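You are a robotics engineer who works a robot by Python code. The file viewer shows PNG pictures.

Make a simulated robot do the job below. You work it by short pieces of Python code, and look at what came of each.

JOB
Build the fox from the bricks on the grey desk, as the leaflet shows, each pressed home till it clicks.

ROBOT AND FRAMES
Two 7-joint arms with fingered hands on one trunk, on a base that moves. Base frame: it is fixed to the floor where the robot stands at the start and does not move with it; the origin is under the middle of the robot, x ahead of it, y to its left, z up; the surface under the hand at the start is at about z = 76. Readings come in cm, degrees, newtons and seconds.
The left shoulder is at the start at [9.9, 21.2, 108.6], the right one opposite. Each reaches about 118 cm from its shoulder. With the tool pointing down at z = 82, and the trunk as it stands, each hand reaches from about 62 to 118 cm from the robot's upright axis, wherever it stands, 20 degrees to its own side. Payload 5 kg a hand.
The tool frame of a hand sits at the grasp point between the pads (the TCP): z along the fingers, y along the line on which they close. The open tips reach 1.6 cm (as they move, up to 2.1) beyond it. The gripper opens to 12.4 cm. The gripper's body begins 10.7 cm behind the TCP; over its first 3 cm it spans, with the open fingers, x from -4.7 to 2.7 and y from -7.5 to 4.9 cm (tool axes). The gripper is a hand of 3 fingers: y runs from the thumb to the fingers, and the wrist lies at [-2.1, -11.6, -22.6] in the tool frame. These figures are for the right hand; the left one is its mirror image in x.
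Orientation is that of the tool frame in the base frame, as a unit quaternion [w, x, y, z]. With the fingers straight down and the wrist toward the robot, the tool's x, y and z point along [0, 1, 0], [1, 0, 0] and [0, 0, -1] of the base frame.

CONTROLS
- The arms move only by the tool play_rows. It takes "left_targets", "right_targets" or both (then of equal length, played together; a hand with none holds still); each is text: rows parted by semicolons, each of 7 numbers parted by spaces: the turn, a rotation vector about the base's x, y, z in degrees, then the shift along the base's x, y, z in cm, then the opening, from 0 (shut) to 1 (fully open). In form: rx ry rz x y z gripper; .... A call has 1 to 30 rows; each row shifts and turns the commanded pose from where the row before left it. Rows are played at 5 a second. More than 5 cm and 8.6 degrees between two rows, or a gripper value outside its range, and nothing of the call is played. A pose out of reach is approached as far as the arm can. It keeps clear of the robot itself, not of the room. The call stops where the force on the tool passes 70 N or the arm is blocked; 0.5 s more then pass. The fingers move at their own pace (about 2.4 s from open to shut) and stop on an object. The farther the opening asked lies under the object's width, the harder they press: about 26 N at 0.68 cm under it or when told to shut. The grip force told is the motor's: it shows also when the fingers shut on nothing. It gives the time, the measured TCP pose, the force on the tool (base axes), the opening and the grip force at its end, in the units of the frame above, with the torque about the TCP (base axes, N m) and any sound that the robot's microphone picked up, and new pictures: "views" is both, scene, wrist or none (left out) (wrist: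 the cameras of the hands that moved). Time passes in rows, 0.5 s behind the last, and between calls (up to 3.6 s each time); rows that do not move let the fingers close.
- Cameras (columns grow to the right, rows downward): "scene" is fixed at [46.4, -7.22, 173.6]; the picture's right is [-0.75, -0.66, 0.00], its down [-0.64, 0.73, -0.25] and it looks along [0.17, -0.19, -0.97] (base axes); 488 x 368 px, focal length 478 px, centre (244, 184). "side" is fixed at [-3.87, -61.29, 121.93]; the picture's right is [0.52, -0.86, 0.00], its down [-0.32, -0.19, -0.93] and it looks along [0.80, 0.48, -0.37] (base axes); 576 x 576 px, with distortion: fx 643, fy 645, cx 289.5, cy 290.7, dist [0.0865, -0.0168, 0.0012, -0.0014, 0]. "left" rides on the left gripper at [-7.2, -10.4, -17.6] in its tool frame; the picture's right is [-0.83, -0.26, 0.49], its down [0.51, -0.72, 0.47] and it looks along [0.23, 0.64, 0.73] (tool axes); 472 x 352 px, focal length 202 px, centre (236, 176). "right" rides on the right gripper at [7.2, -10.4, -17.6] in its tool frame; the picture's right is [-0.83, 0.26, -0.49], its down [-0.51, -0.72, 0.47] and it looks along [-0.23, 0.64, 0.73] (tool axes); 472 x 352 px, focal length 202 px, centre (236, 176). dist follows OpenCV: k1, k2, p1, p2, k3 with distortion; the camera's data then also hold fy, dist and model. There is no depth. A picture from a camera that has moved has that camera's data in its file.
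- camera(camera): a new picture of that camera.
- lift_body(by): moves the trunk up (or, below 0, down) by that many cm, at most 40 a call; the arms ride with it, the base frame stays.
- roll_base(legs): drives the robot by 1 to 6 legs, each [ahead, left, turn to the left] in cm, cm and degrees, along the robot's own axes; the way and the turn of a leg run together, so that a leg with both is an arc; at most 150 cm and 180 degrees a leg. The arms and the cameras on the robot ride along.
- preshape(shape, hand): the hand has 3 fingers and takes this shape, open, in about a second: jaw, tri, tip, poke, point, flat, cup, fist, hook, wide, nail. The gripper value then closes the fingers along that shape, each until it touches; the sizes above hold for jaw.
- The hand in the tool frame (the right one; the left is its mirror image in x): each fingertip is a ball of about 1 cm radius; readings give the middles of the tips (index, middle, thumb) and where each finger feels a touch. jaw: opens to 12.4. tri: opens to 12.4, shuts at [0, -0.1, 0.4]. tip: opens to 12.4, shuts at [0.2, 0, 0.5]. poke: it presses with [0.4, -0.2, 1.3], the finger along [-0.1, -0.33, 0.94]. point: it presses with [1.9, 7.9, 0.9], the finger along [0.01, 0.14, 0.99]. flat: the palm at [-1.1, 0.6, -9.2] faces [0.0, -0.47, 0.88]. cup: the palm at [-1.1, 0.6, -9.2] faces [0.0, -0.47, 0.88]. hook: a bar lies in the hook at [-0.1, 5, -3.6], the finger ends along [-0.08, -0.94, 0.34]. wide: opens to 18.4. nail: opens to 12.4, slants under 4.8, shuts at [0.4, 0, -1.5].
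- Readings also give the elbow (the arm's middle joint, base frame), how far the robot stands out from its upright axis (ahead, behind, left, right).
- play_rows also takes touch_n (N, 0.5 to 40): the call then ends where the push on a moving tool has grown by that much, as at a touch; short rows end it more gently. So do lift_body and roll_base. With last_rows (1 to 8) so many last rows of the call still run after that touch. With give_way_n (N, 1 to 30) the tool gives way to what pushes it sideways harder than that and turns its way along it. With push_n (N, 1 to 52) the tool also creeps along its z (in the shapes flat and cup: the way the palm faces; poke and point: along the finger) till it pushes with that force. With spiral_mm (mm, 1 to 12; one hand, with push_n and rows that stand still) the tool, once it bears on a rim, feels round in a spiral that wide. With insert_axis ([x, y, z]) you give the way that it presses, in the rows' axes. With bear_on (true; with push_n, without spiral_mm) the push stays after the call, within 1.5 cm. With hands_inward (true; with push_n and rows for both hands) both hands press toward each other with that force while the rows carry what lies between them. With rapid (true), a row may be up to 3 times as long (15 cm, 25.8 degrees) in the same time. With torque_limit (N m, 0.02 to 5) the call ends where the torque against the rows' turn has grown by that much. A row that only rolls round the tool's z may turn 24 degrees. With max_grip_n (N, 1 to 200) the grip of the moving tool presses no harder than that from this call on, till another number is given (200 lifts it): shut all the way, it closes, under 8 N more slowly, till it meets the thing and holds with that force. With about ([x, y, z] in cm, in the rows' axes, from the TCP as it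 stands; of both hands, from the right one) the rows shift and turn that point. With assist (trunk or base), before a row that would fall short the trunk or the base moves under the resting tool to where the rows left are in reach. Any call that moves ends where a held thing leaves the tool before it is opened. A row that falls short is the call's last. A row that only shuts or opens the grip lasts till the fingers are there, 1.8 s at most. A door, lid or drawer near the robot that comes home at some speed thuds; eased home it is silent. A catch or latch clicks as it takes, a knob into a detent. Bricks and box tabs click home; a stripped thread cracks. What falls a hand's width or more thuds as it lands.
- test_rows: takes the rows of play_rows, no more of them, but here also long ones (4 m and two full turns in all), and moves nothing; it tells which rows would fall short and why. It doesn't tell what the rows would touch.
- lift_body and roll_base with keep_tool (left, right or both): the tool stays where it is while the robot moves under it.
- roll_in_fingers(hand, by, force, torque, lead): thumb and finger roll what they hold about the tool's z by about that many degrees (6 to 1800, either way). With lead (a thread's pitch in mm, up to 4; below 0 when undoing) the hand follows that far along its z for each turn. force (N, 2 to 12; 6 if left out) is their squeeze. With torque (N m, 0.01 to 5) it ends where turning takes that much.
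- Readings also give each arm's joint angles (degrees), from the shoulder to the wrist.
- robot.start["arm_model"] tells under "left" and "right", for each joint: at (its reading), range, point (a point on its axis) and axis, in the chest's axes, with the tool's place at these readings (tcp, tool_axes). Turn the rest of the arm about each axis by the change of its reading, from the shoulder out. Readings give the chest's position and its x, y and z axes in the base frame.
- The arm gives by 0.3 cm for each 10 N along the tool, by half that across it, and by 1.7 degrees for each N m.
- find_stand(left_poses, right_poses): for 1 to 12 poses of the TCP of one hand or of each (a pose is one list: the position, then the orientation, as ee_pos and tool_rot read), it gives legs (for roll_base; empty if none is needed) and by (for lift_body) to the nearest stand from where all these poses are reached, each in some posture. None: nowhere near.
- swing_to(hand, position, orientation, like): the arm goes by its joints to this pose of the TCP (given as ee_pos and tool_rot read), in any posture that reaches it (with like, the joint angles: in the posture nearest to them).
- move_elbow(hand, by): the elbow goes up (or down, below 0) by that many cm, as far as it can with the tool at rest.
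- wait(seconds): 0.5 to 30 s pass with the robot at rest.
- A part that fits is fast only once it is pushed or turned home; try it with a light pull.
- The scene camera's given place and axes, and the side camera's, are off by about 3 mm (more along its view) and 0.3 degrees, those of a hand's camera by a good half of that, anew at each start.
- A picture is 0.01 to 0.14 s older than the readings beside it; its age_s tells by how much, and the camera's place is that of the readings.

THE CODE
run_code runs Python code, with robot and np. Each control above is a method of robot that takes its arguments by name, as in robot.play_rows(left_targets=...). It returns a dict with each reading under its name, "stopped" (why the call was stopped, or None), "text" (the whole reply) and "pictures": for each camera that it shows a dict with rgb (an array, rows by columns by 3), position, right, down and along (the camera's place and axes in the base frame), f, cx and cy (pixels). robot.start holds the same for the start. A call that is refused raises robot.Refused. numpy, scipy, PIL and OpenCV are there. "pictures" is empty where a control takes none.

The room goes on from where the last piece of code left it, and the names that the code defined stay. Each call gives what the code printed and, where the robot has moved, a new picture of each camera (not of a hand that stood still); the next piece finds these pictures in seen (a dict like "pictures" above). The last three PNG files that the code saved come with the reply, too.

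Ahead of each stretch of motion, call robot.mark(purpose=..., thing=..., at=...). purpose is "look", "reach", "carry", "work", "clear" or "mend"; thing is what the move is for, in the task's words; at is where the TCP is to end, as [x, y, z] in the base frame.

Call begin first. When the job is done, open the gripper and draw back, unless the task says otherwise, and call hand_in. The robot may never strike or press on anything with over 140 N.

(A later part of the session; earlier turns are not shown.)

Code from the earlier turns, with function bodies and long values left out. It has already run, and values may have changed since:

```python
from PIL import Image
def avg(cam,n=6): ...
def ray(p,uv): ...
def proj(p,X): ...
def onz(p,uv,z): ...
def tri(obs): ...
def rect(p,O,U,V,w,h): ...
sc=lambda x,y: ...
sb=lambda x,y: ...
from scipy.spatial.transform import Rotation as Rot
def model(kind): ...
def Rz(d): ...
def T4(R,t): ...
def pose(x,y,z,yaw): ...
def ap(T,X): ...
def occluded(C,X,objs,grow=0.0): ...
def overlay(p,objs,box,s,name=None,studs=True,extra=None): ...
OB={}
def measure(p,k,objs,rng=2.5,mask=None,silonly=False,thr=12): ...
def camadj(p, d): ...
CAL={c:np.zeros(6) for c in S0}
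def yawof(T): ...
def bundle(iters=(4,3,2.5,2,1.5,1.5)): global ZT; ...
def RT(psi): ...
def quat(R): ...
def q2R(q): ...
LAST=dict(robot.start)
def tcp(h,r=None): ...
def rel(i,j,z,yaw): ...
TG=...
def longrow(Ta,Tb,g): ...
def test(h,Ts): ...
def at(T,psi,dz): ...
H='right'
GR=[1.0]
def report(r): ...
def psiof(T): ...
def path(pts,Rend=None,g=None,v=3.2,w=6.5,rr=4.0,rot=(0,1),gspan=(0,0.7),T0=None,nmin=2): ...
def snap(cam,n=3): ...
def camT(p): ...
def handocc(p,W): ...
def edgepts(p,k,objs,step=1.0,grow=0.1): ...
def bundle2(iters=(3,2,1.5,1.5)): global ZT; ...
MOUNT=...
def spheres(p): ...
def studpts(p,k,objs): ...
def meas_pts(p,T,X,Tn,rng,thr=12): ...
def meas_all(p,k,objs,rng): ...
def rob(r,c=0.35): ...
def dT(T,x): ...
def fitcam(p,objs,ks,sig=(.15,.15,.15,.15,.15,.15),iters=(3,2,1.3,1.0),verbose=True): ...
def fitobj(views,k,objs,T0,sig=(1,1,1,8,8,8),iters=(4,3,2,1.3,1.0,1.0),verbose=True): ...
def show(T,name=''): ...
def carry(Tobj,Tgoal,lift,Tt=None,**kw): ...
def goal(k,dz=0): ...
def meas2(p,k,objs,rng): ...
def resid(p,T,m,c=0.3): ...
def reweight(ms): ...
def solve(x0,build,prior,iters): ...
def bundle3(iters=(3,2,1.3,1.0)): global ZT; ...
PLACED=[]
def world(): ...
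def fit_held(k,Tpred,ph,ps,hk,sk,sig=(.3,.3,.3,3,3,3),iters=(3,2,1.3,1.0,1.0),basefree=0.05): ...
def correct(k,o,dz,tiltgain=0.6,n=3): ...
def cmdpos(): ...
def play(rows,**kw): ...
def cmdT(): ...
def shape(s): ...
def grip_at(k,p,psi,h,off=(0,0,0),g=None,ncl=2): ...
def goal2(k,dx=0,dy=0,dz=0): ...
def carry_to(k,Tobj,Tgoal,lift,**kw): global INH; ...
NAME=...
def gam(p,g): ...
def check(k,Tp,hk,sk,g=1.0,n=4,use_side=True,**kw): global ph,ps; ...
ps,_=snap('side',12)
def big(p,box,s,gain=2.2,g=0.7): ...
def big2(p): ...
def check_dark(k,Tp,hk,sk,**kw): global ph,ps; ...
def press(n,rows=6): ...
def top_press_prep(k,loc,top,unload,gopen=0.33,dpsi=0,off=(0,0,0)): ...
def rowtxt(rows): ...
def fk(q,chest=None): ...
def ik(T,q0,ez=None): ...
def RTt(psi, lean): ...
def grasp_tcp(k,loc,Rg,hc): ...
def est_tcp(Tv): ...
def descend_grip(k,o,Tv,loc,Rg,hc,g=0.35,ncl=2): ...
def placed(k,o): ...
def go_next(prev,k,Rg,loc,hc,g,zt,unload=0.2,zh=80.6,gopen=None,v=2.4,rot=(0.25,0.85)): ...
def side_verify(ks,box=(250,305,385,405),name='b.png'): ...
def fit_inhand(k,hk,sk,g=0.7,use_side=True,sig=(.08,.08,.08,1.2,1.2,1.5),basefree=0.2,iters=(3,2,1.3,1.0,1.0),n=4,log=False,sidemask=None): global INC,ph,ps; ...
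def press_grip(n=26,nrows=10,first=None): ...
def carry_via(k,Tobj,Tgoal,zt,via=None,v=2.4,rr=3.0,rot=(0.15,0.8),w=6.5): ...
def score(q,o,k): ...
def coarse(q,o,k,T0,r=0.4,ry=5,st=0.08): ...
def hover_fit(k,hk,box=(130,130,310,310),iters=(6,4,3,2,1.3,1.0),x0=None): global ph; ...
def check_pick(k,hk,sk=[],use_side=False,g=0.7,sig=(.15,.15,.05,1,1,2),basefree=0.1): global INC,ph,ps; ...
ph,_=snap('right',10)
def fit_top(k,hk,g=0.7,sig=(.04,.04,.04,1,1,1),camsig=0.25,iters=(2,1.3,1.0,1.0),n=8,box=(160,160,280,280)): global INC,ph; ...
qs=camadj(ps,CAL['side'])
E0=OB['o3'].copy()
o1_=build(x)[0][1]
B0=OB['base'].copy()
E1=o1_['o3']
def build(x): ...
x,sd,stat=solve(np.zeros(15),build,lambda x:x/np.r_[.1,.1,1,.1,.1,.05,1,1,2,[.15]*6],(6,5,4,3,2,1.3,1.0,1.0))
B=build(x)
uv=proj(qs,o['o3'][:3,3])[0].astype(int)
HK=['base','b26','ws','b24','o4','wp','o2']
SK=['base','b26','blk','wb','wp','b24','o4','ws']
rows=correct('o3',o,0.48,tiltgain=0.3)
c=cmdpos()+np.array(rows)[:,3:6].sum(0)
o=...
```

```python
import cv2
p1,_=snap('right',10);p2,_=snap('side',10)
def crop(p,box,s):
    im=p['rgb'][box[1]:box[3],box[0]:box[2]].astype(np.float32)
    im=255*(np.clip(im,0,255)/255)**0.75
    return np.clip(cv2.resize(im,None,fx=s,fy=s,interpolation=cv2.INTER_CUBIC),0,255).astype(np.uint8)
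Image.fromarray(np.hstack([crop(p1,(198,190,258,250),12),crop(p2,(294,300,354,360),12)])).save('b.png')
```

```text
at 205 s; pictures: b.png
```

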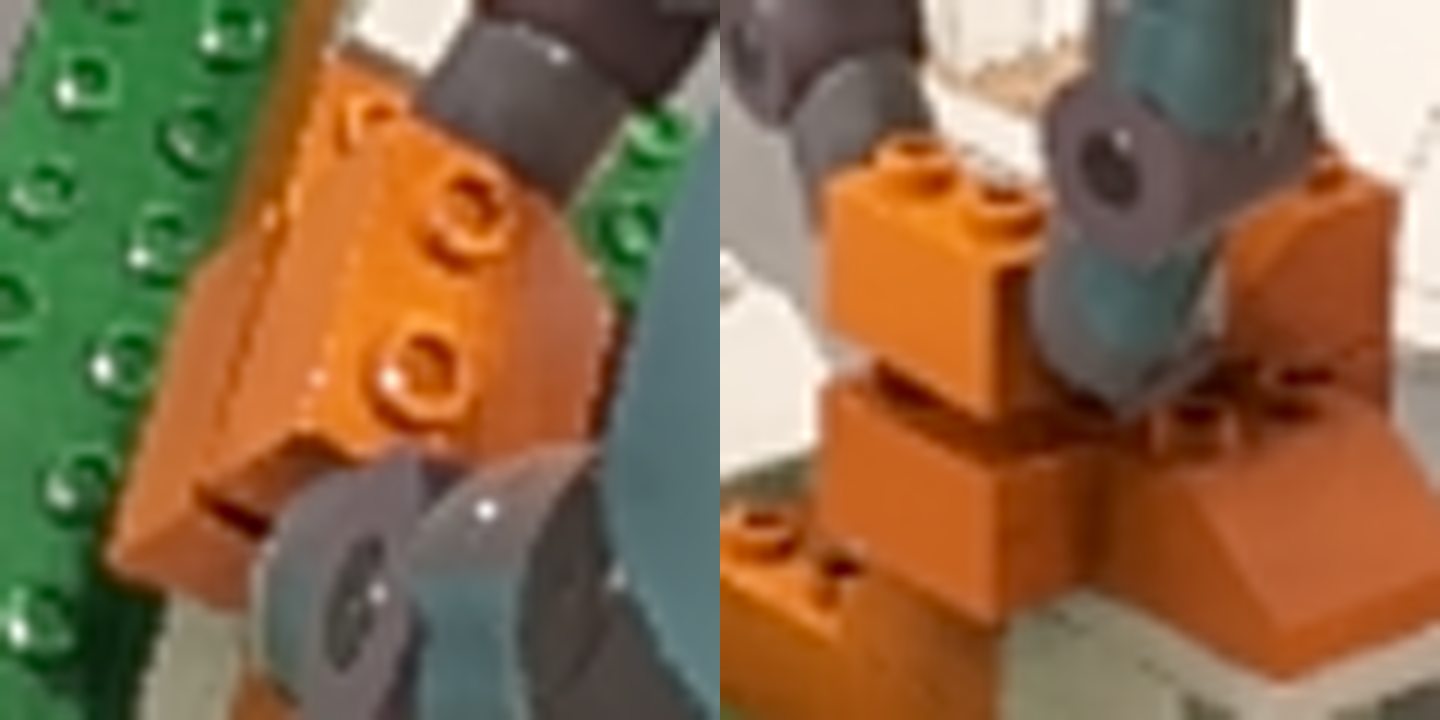

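```python
c=cmdpos()
robot.mark(purpose='work',thing=NAME['o3'],at=[float(c[0]),float(c[1]),float(c[2]-0.55)])
r=play([[0,0,0,0,0,-0.2,0]]*12,touch_n=28)
print(r.get('heard'),r.get('right_touch'),cmdpos().round(2))
o=fit_inhand('o3',HK,SK,use_side=True,sig=(.08,.08,.08,1.2,1.2,1.5),n=8,iters=(6,5,4,3,2,1.3,1.0,1.0))
p1,_=snap('right',10);p2,_=snap('side',10)
Image.fromarray(np.hstack([crop(p1,(198,190,258,250),12),crop(p2,(294,300,354,360),12)])).save('b.png')
```

```text
t 208.0 stop stopped in row 11 (right hand): the force on the tool changed by as much as was asked; the commanded pose now lies on the row's line, as far along as the tool got pos [ 68.02 -21.71  85.  ] psi 64.7 tilt [-0.43  0.68] F [1.1, 0.3, 4.6] Tq [-0.08, -0.02, -0.05] w 2.61 gf 26.4 tips [[0.32, 2.16, 0.53], [-1.25, -0.29, -7.09], [-0.25, -2.44, 0.25]]
   right joints allow a turn about the tool's z of: [20.0, -170.0]
   stopped in row 11 (right hand): the force on the tool changed by as much as was asked; the commanded pose now lies on the row's line, as far along as the tool got
None [[0.1, 1.46, 0.52], None, [-0.1, -1.69, 0.35]] [ 67.9  -21.84  84.7 ]
in hand d [-0.25  0.1  -0.08 -1.12 -0.9   1.36] sd [0.04 0.03 0.04 0.76 0.9  0.85] cam [ 0.08  0.09  0.25 -0.24  0.1  -0.21] base [0.12 0.01 0.41]
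{(0, 'o3'): (67, 0.33), (0, 'base'): (608, 0.25), (0, 'b26'): (62, 0.15), (0, 'ws'): (52, 0.13), (0, 'b24'): (46, 0.17), (0, 'o4'): (118, 0.39), (0, 'wp'): (96, 0.41), (1, 'o3'): (54, 0.38), (1, 'base'): (560, 0.14), (1, 'b26'): (91, 0.25), (1, 'blk'): (66, 0.13), (1, 'wb'): (60, 0.08), (1, 'wp'): (65, 0.13), (1, 'b24'): (60, 0.26), (1, 'o4'): (109, 0.24), (1, 'ws'): (69, 0.16)}
held in its seat frame: [-0.36  0.04  0.07] yaw 1.1 tilt(own x,y) [-1.3 -2.1]
at 208 s; pictures: scene, right, side, a.png, b.png
```

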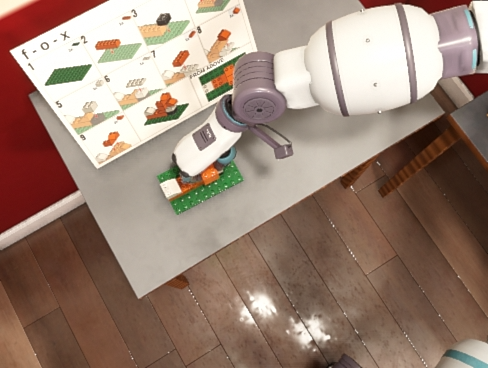

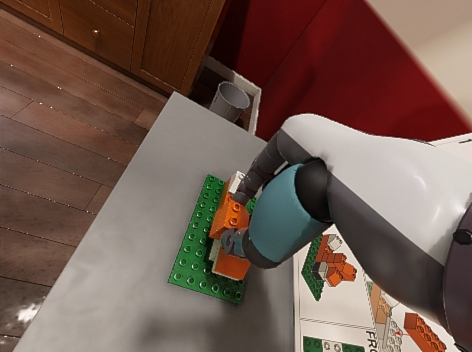

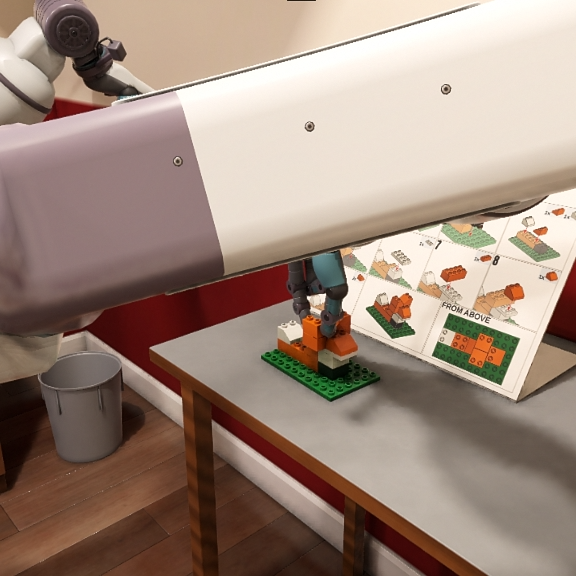

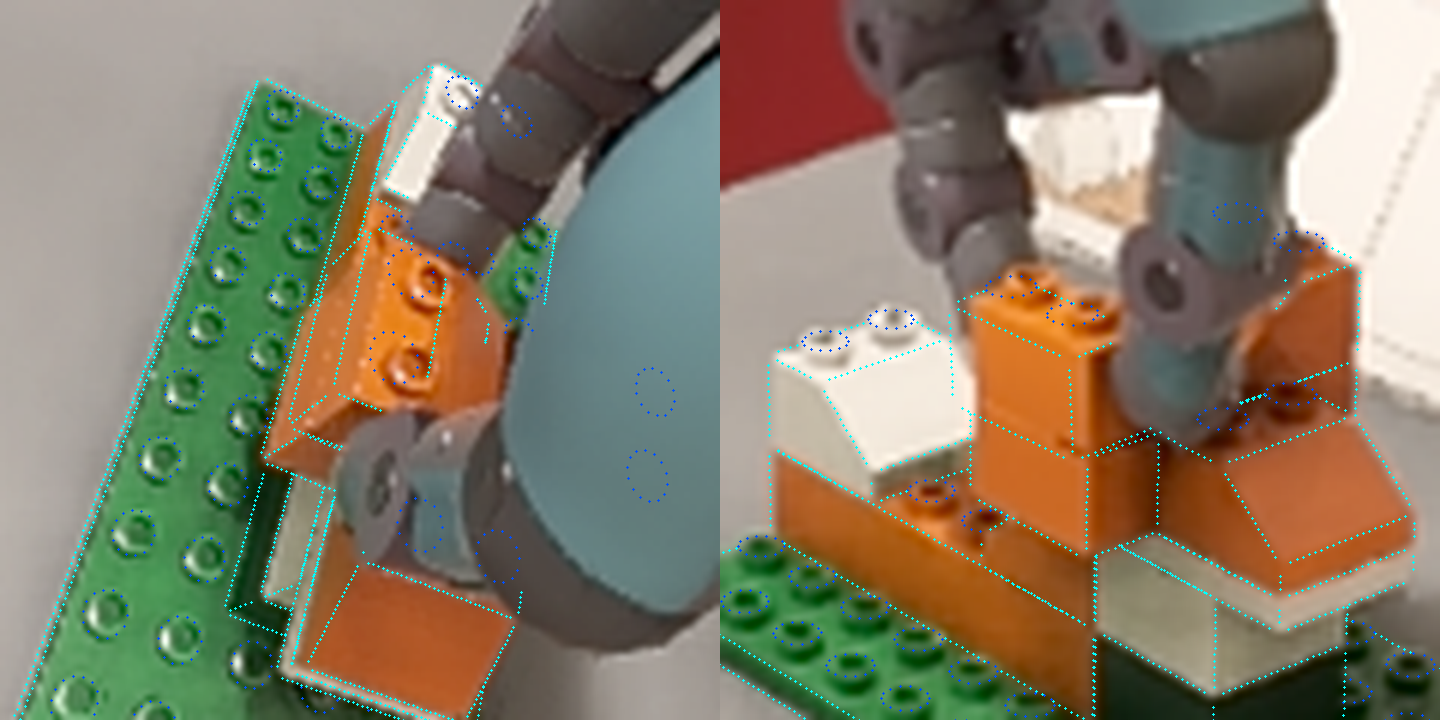

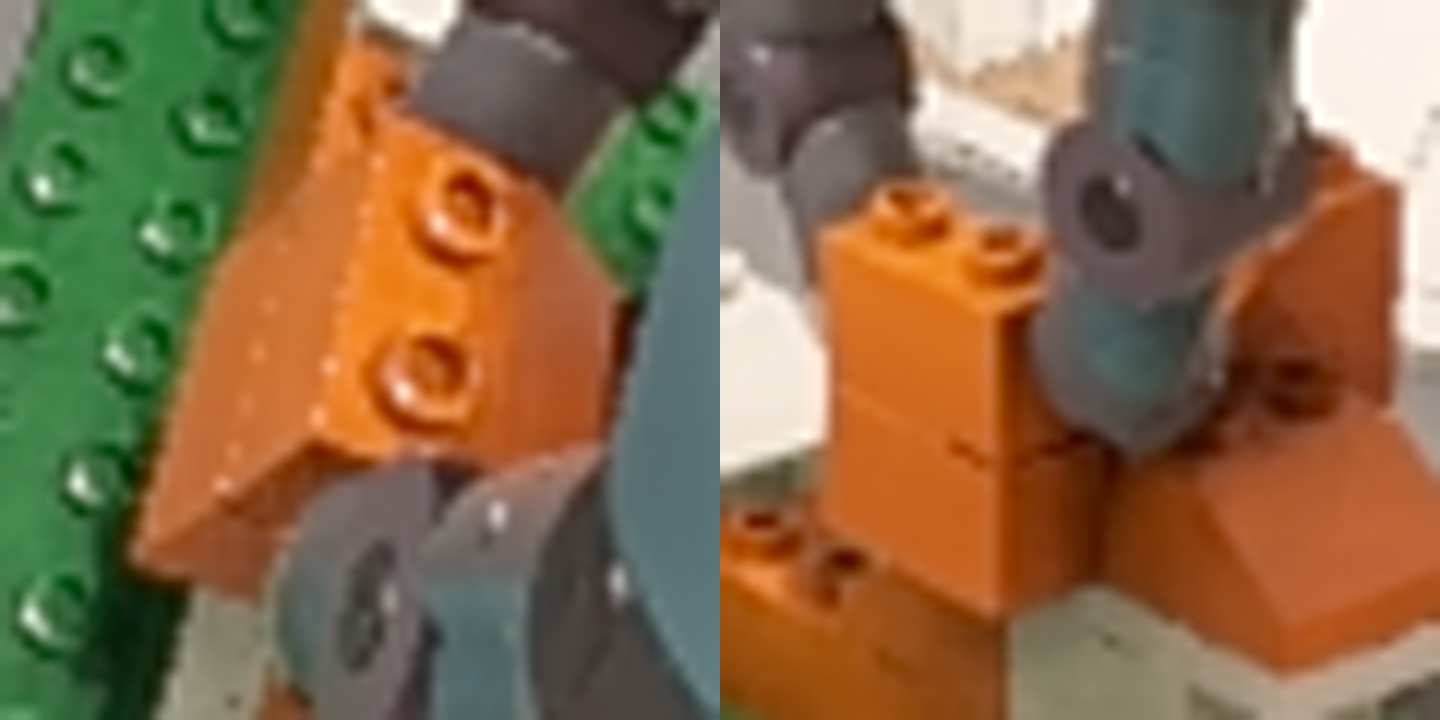

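```python
q=camadj(ph,CAL['right']+np.array([0.08,0.09,0.25,-0.24,0.1,-0.21]))
for z0 in (0.05,0.15):
    INC=np.linalg.inv(camT(q))@goal2('o3',0,0,z0)
    o=fit_inhand('o3',HK,SK,use_side=True,sig=(.05,.05,.1,1.5,1.5,1.),n=8,iters=(1.5,1.3,1.0,1.0)) if False else None
    B0=OB['base'].copy();qs=camadj(ps,CAL['side'])
    def build(x):
        o=dict(OB);o['base']=dT(B0,np.array([x[12],x[13],0,0,0,x[14]]))
        for a in PLACED:o[a]=o['base']@TG[a]
        o['o3']=dT(o['base']@TG['o3']@pose(0,0,z0,0),x[:6])
        return [(camadj(ph,CAL['right']+np.array([0.08,0.09,0.25,-0.24,0.1,-0.21])+x[6:12]),o,['o3']+HK),(qs,o,['o3']+SK)]
    x,sd,stat=solve(np.zeros(15),build,lambda x:x/np.r_[.04,.04,.1,1.5,1.5,1,[.05]*6,.1,.1,1],(1.5,1.3,1.0,1.0))
    B=build(x);o=B[0][1];print(x.round(2),stat[(0,'o3')],stat[(1,'o3')])
    show(np.linalg.inv(o['base']@TG['o3'])@o['o3'],'in seat frame')
uv=proj(qs,o['o3'][:3,3])[0].astype(int)
Image.fromarray(np.hstack([overlay(B[0][0],o,(198,190,258,250),12),overlay(qs,o,(294,300,354,360),12)])).save('a.png')
Ti=np.linalg.inv(goal('o3'));print('tips in the seat frame',ap(Ti,ap(tcp(H),np.array(LAST['right_fingertips']))).round(2))
```

```text
[-0.    0.    0.06 -2.11 -1.23  0.84 -0.01  0.01  0.03 -0.02 -0.   -0.02
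  0.   -0.   -0.  ] (103, 0.26) (72, 0.26)
in seat frame [-0.    0.    0.11] yaw 0.9 tilt(own x,y) [-1.6 -1.9]
[-0.01 -0.   -0.03 -1.99 -1.32  0.77 -0.01  0.01  0.03 -0.02 -0.   -0.02
  0.   -0.   -0.01] (105, 0.23) (74, 0.21)
in seat frame [-0.01 -0.    0.12] yaw 0.8 tilt(own x,y) [-1.4 -1.9]
tips in the seat frame [[-0.37  2.21  1.41]
 [ 1.05 -0.29  9.05]
 [-0.2  -2.42  1.74]]
at 208 s; pictures: a.png
```

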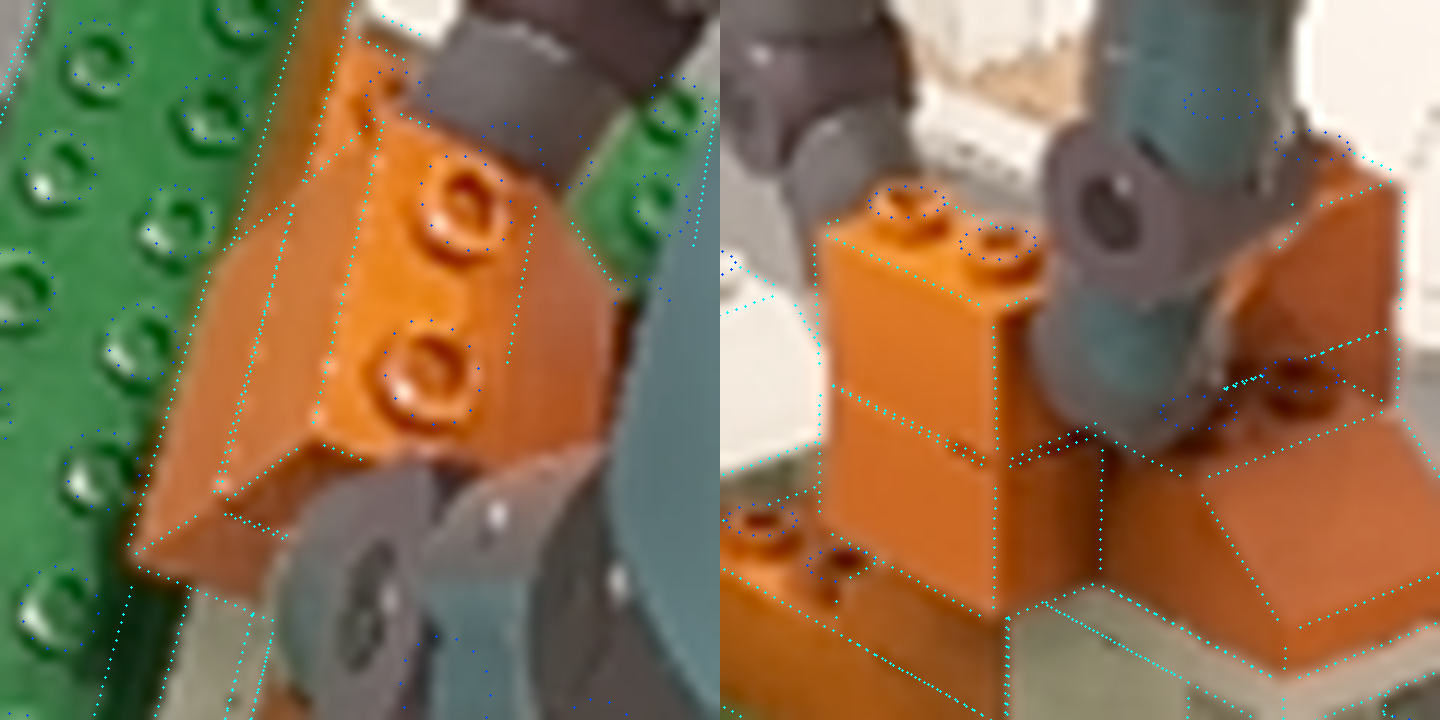

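```python
OB['base']=o['base']
for a in PLACED:OB[a]=goal(a)
Rt=tcp(H)[:3,:3];off=Rt@np.array([0.45,0.55,0]);top=goal('o3')[2,3]+0.12+1.92+0.34
pt=ap(goal('o3'),[0.1,-0.2,0])-off
robot.mark(purpose='reach',thing=NAME['o3'],at=[float(pt[0]),float(pt[1]),float(top+1.62)])
r=top_press_prep('o3',(0.1,-0.2),top,0.27,gopen=0.33,off=off)
Ti=np.linalg.inv(goal('o3'));print('tips in the seat frame',ap(Ti,ap(tcp(H),np.array(LAST['right_fingertips']))).round(2),r.get('right_touch'))
p1,_=snap('right',6);p2,_=snap('side',6)
Image.fromarray(np.hstack([crop(p1,(190,185,270,265),9),crop(p2,(284,280,364,360),9)])).save('b.png')
```

```text
t 212.2 stop None pos [ 68.5  -22.66  86.99] psi 64.8 tilt [-0.14  0.97] F [-0.2, -0.4, 0.6] Tq [-0.01, -0.02, -0.02] w 0.0 gf 25.8 tips [[0.46, 0.49, 0.45], [-1.26, -0.54, -6.14], [-0.08, -0.81, 0.4]]
   right joints allow a turn about the tool's z of: [170.0, -160.0]
tips in the seat frame [[ 0.12 -0.17  3.51]
 [ 1.84 -1.29 10.08]
 [ 0.55 -1.51  3.56]] None
at 213 s; pictures: scene, right, side, b.png
```

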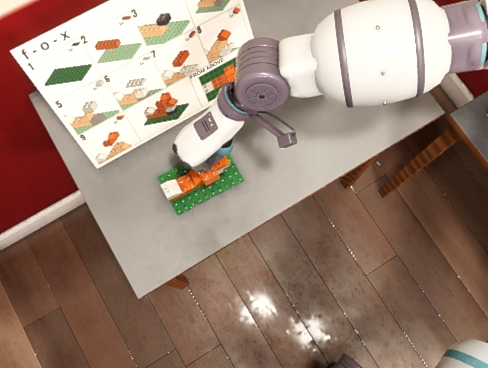

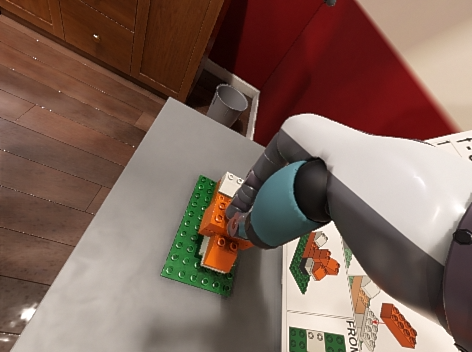

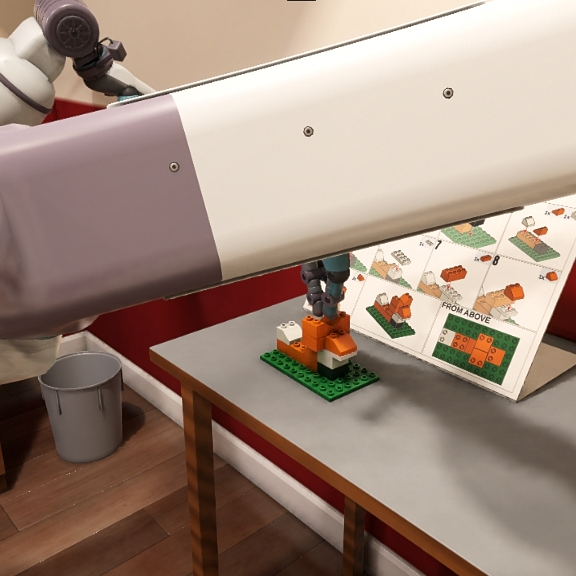

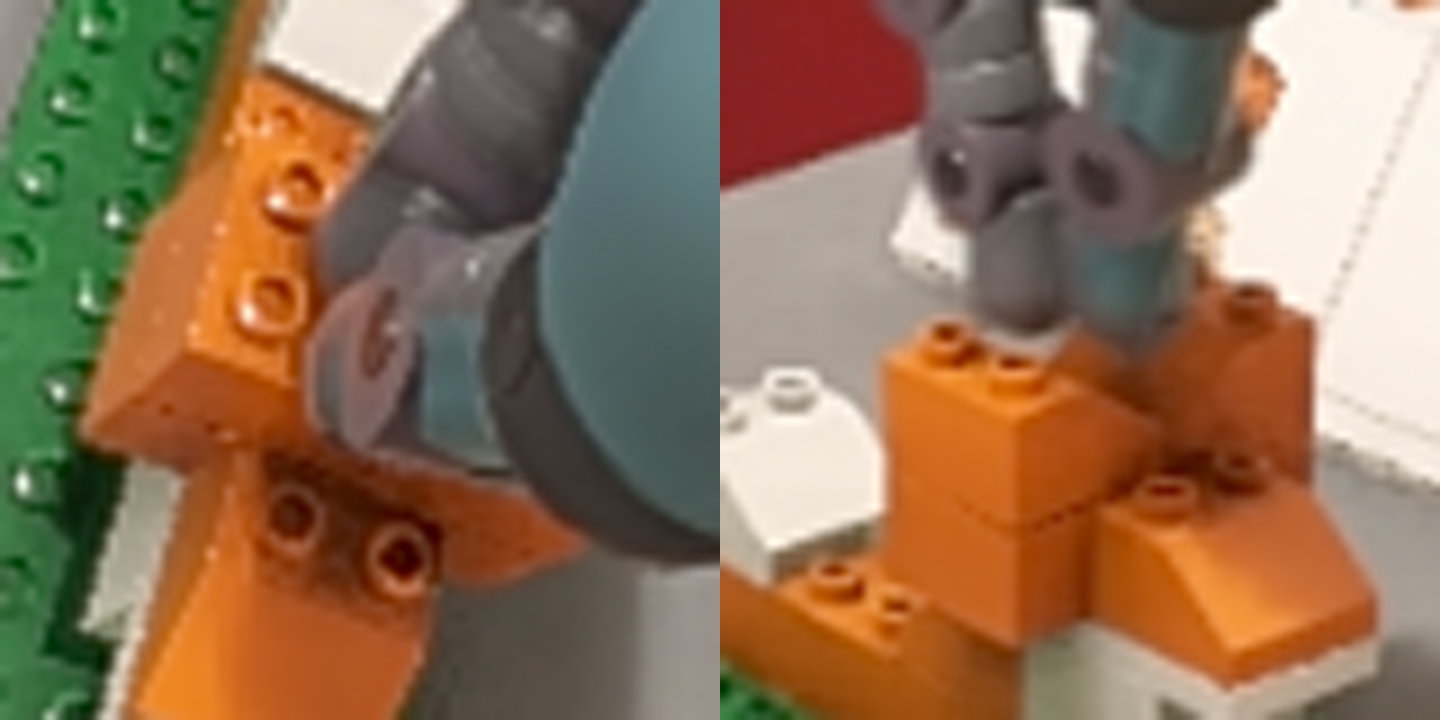

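```python
p,_=snap('side',8);p=gam(p,0.7);B0=OB['base'].copy();qs=camadj(p,CAL['side'])
def build(x):
    o=dict(OB);o['base']=dT(B0,np.array([x[0],x[1],0,0,0,x[2]]))
    for a in PLACED:o[a]=o['base']@TG[a]
    o['o3']=o['base']@TG['o3']@pose(0,0,x[3],0)
    return [(qs,o,SK+['o3'])]
x,sd,stat=solve(np.zeros(4),build,lambda x:x/np.r_[.3,.3,2,.2],(3,2,1.3,1.0));print(x.round(2),sd.round(2),stat)
o=build(x)[0][1];OB['base']=o['base']
for a in PLACED:OB[a]=goal(a)
Ti=np.linalg.inv(goal('o3'));print('tips in the seat frame',ap(Ti,ap(tcp(H),np.array(LAST['right_fingertips']))).round(2),'cmd',ap(Ti,ap(cmdT(),np.array(LAST['right_fingertips']))).round(2))
overlay(qs,o,(284,280,364,360),12,'a.png',extra=ap(tcp(H),np.array(LAST['right_fingertips'])));
```

```text
[-0.14  0.04  0.29  0.07] [0.01 0.01 0.07 0.02] {(0, 'base'): (552, 0.14), (0, 'b26'): (97, 0.23), (0, 'blk'): (64, 0.14), (0, 'wb'): (60, 0.1), (0, 'wp'): (66, 0.19), (0, 'b24'): (68, 0.25), (0, 'o4'): (123, 0.15), (0, 'ws'): (75, 0.14), (0, 'o3'): (96, 0.38)}
tips in the seat frame [[ 0.26 -0.15  3.51]
 [ 1.98 -1.28 10.08]
 [ 0.68 -1.49  3.56]] cmd [[ 0.36 -0.14  3.56]
 [ 2.1  -1.3  10.12]
 [ 0.78 -1.49  3.61]]
at 215 s; pictures: scene, side, a.png
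```

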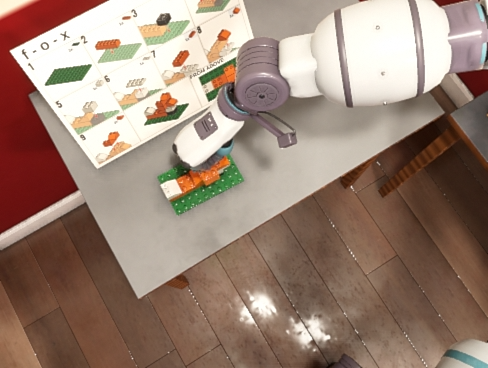

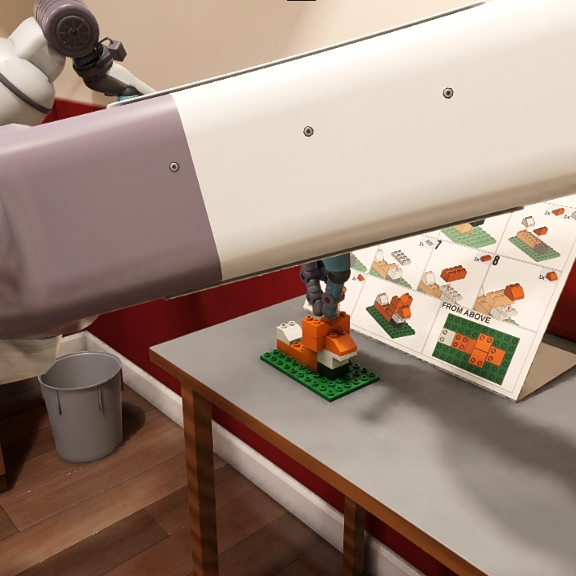

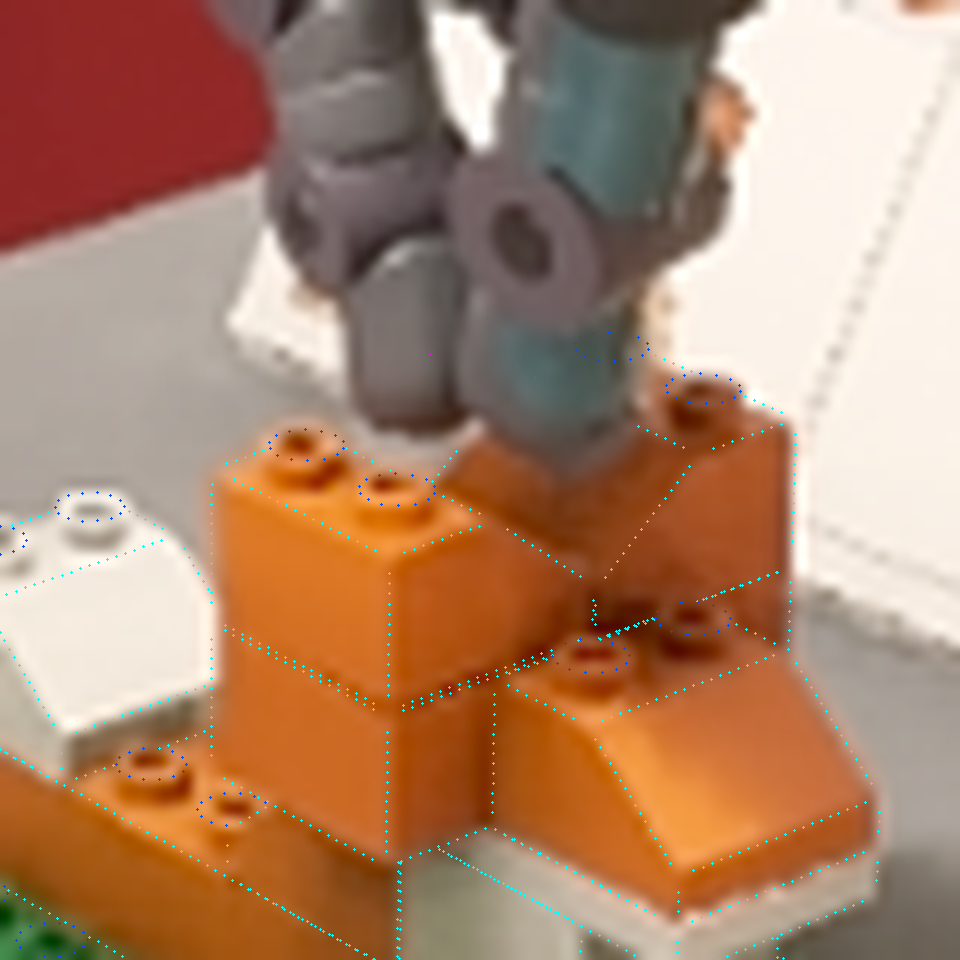

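```python
c=cmdpos();d=goal('o3')[:3,:3]@np.array([-0.27,0,0])
robot.mark(purpose='work',thing=NAME['o3'],at=[float(c[0]+d[0]),float(c[1]+d[1]),float(c[2]-0.6)])
r=play([[0,0,0,d[0],d[1],-0.15,0]]+[[0,0,0,0,0,-0.22,0]]*12,touch_n=29)
print(r.get('heard'),r.get('right_touch'),cmdpos().round(2))
print('tips in the seat frame',ap(Ti,ap(tcp(H),np.array(LAST['right_fingertips']))).round(2))
p1,_=snap('right',6);p2,_=snap('side',6)
Image.fromarray(np.hstack([crop(p1,(190,185,270,265),9),crop(p2,(284,280,364,360),9)])).save('b.png')
```

```text
t 217.7 stop stopped in row 12 (right hand): the force on the tool changed by as much as was asked; the commanded pose now lies on the row's line, as far along as the tool got pos [ 68.47 -22.5   86.47] psi 64.7 tilt [0.85 0.63] F [-1.1, -0.9, 6.5] Tq [0.08, 0.05, 0.01] w 0.0 gf 10.4 tips [[0.45, 0.4, 0.51], [-1.34, -0.39, -5.9], [-0.41, -0.98, 0.42]]
   right joints allow a turn about the tool's z of: [20.0, -160.0]
   heard: click, pop
   stopped in row 12 (right hand): the force on the tool changed by as much as was asked; the commanded pose now lies on the row's line, as far along as the tool got
click, pop [[0.47, 0.5, 1.2], None, None] [ 68.46 -22.43  86.15]
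tips in the seat frame [[ 0.18 -0.09  2.94]
 [ 1.99 -1.11  9.31]
 [ 0.91 -1.55  3.  ]]
at 219 s; pictures: scene, right, side, b.png
```

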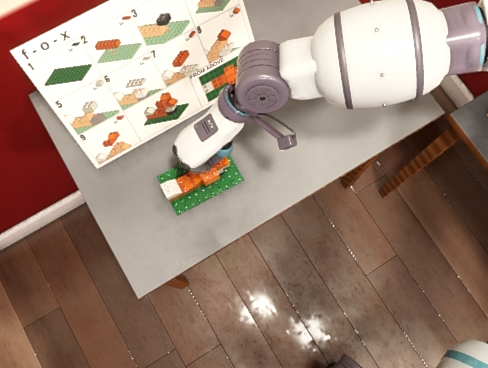

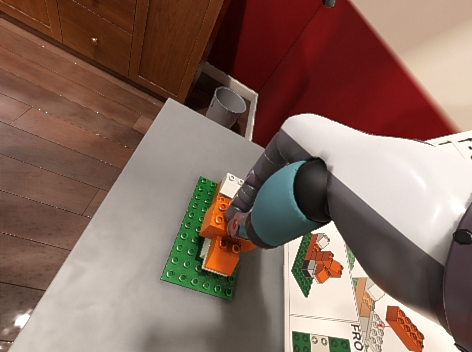

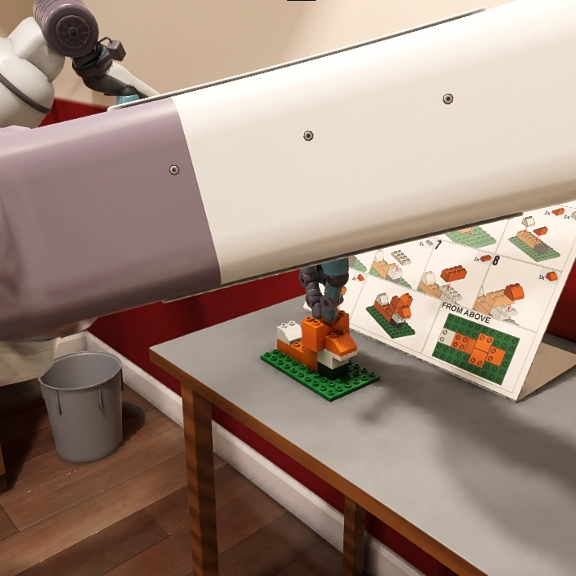

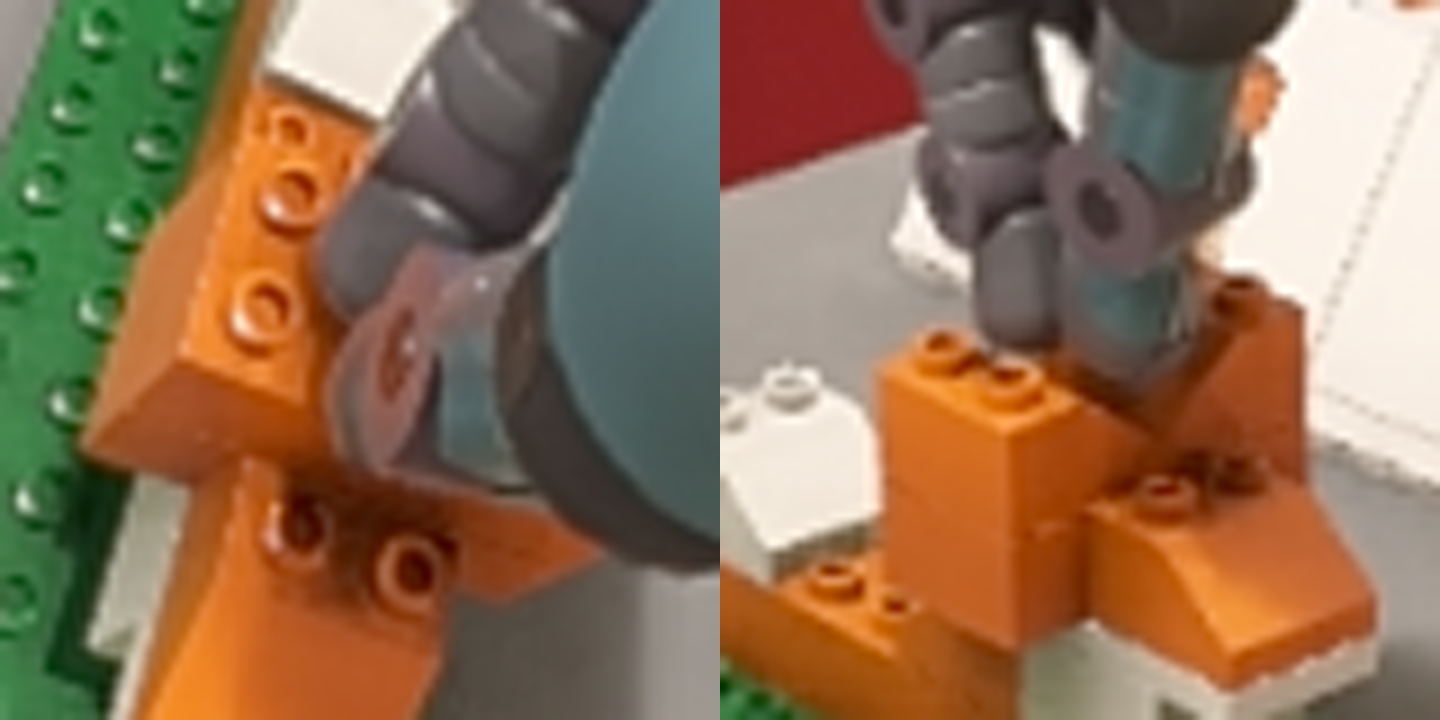

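```python
print(r['text'][-700:])
p,_=snap('side',10);p=gam(p,0.7);B0=OB['base'].copy();qs=camadj(p,CAL['side'])
ph,_=snap('right',10);ph=gam(ph,0.7)
def buildG(x,hand=True):
    o=dict(OB);o['base']=dT(B0,np.array([x[0],x[1],0,0,0,x[2]]))
    for a in PLACED+['o3']:o[a]=o['base']@TG[a]
    G=o['b24']@pose(x[3],x[4],x[5],0)@T4(Rot.from_rotvec(x[6:9],degrees=True).as_matrix(),[0,0,0])@np.linalg.inv(o['b24'])
    for a in ['b24','o2','o3']:o[a]=G@o[a]
    return [(qs,o,SK+['o3','o2'])]+([(camadj(ph,CAL['right']+x[9:15]),o,['base','b26','ws','o4','wp','b24','o3','o2'])] if hand else [])
x,sd,stat=solve(np.zeros(15),buildG,lambda x:x/np.r_[.3,.3,2,.1,.1,.2,4,4,1.5,[.15]*6],(5,4,3,2,1.3,1.0,1.0));print(x.round(2),sd.round(2),stat)
B=buildG(x);o=B[0][1]
for a in ['b24','o2','o3']:show(np.linalg.inv(o['base']@TG[a])@o[a],a)
print(TG['b24'].round(2))
Image.fromarray(np.hstack([overlay(B[1][0],o,(190,185,270,265),9),overlay(qs,o,(284,290,364,370),9)])).save('a.png')
```

```text
.45, 0.4, 0.51], [-1.34, -0.39, -5.9], [-0.41, -0.98, 0.42]]
right_touch: [[0.47, 0.5, 1.2], -, -]
right_joint angles: [-21.5, 119.4, 49.3, 112.2, 120.5, -39.9, -31.6]
right_elbow: [32.71, -61.45, 120.5]
right joints allow a turn about the tool's z of: [20.0, -160.0]
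trunk travel left (down, up): [-27.6, 28.7]
robot x, y, heading: [-0.24, -0.22, -0.1]
stands out: [92.6, 29.8, 57.5, 70.9]
chest position: [8.15, -0.01, 109.92]
chest axes: [[0.8087, -0.0004, -0.5882], [0.0002, 1.0, -0.0004], [0.5882, 0.0002, 0.8087]]
heard: click, pop
stopped in row 12 (right hand): the force on the tool changed by as much as was asked; the commanded pose now lies on the row's line, as far along as the tool got
[ 0.05 -0.   -0.07  0.01  0.02 -0.02 -0.76 -2.38  0.67  0.18  0.17  0.27
 -0.14  0.09 -0.17] [0.01 0.01 0.07 0.02 0.03 0.03 0.45 0.33 0.28 0.04 0.04 0.03 0.08 0.08
 0.09] {(0, 'base'): (557, 0.13), (0, 'b26'): (95, 0.22), (0, 'blk'): (69, 0.13), (0, 'wb'): (57, 0.12), (0, 'wp'): (62, 0.12), (0, 'b24'): (74, 0.3), (0, 'o4'): (119, 0.19), (0, 'ws'): (73, 0.16), (0, 'o3'): (95, 0.29), (0, 'o2'): (43, 0.21), (1, 'base'): (372, 0.14), (1, 'b26'): (53, 0.24), (1, 'ws'): (77, 0.13), (1, 'o4'): (191, 0.37), (1, 'wp'): (96, 0.37), (1, 'b24'): (79, 0.2), (1, 'o3'): (105, 0.23), (1, 'o2'): (6, 0.22)}
b24 [ 0.01  0.02 -0.02] yaw 0.7 tilt(own x,y) [-0.8 -2.4]
o2 [ 0.07 -0.06  0.05] yaw 0.7 tilt(own x,y) [0.8 2.4]
o3 [-0.07  0.02 -0.09] yaw 0.7 tilt(own x,y) [-0.8 -2.4]
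[[ 0.   -1.    0.    1.6 ]
 [ 1.    0.    0.    0.  ]
 [ 0.    0.    1.    5.12]
 [ 0.    0.    0.    1.  ]]
at 222 s; pictures: a.png
```

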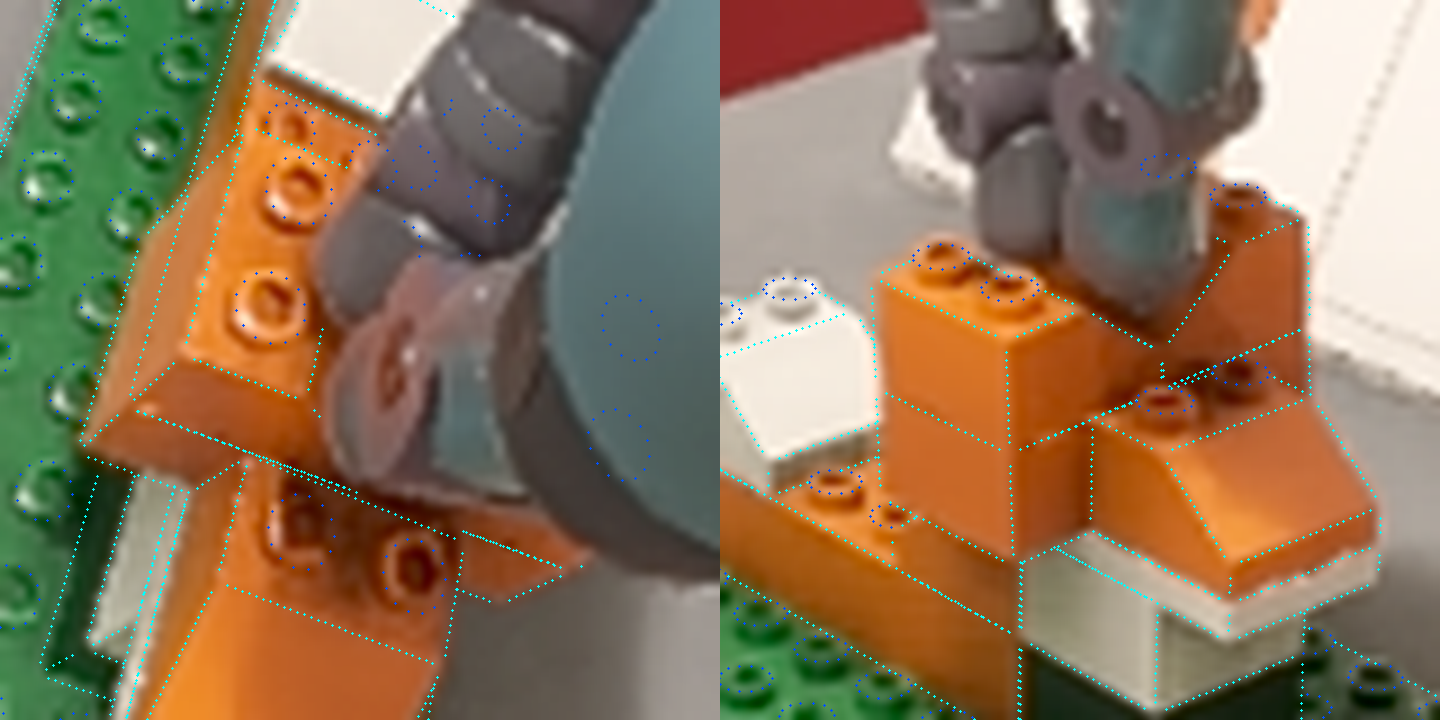

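```python
OB['base']=o['base']
if 'o3' not in PLACED:PLACED.append('o3')
for a in PLACED:OB[a]=goal(a)
for a in PLACED:print(a,TG[a][:3,3].round(2))
c=cmdpos();Rt=cmdT()[:3,:3]
pt=ap(goal('b24'),[0.05,0,0])-Rt@np.array([0.4,-0.2,0]);print(pt,c)
dx,dy=pt[:2]-c[:2];rise=88.7-c[2]
robot.mark(purpose='mend',thing=NAME['b24'],at=[float(pt[0]),float(pt[1]),88.7])
r=play([[0,0,0,0,0,rise*.3,0],[0,0,0,dx*.3,dy*.3,rise*.45,0],[0,0,0,dx*.7,dy*.7,rise*.25,0]])
r=shape('poke')
print(LAST['right_fingertips'],LAST['right_width'],GR)
p1,_=snap('right',6);p2,_=snap('side',6)
Image.fromarray(np.hstack([crop(p1,(180,175,280,275),7),crop(p2,(274,265,374,365),7)])).save('b.png')
```

```text
b26 [-3.2   0.    0.64]
blk [3.2  0.   0.64]
o1 [0.   0.   2.56]
ws [-6.4   0.    2.56]
wb [3.2  0.   2.56]
wp [3.2  0.   4.48]
b24 [1.6  0.   5.12]
o4 [4.8  0.   5.12]
o2 [1.6  1.6  7.04]
o3 [ 1.6  -1.6   7.04]
[ 70.13628655 -22.34572554  81.1043185 ] [ 68.46147354 -22.46479183  86.12013074]
t 225.2 stop None pos [ 70.03 -22.31  88.72] psi 64.8 tilt [0.62 0.68] F [-0.5, -0.2, -0.6] Tq [-0.03, 0.01, -0.03] w 0.0 gf 25.7 tips [[0.42, 0.42, 0.45], [-1.31, -0.5, -5.71], [-0.41, -0.98, 0.42]]
   right joints allow a turn about the tool's z of: [180.0, -160.0]
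t 226.9 stop None pos [ 69.99 -22.32  88.77] psi 64.8 tilt [0.71 0.55] F [0.4, -0.9, 0.3] Tq [0.02, 0.01, 0.04] w 0.0 gf 0.0 tips [[0.28, 0.77, 0.57], [-1.23, -0.4, -4.95], [1.31, -0.14, -4.41]]
[[0.28, 0.77, 0.57], [-1.23, -0.4, -4.95], [1.31, -0.14, -4.41]] 0.0 [1.0]
at 227 s; pictures: scene, right, side, b.png
```

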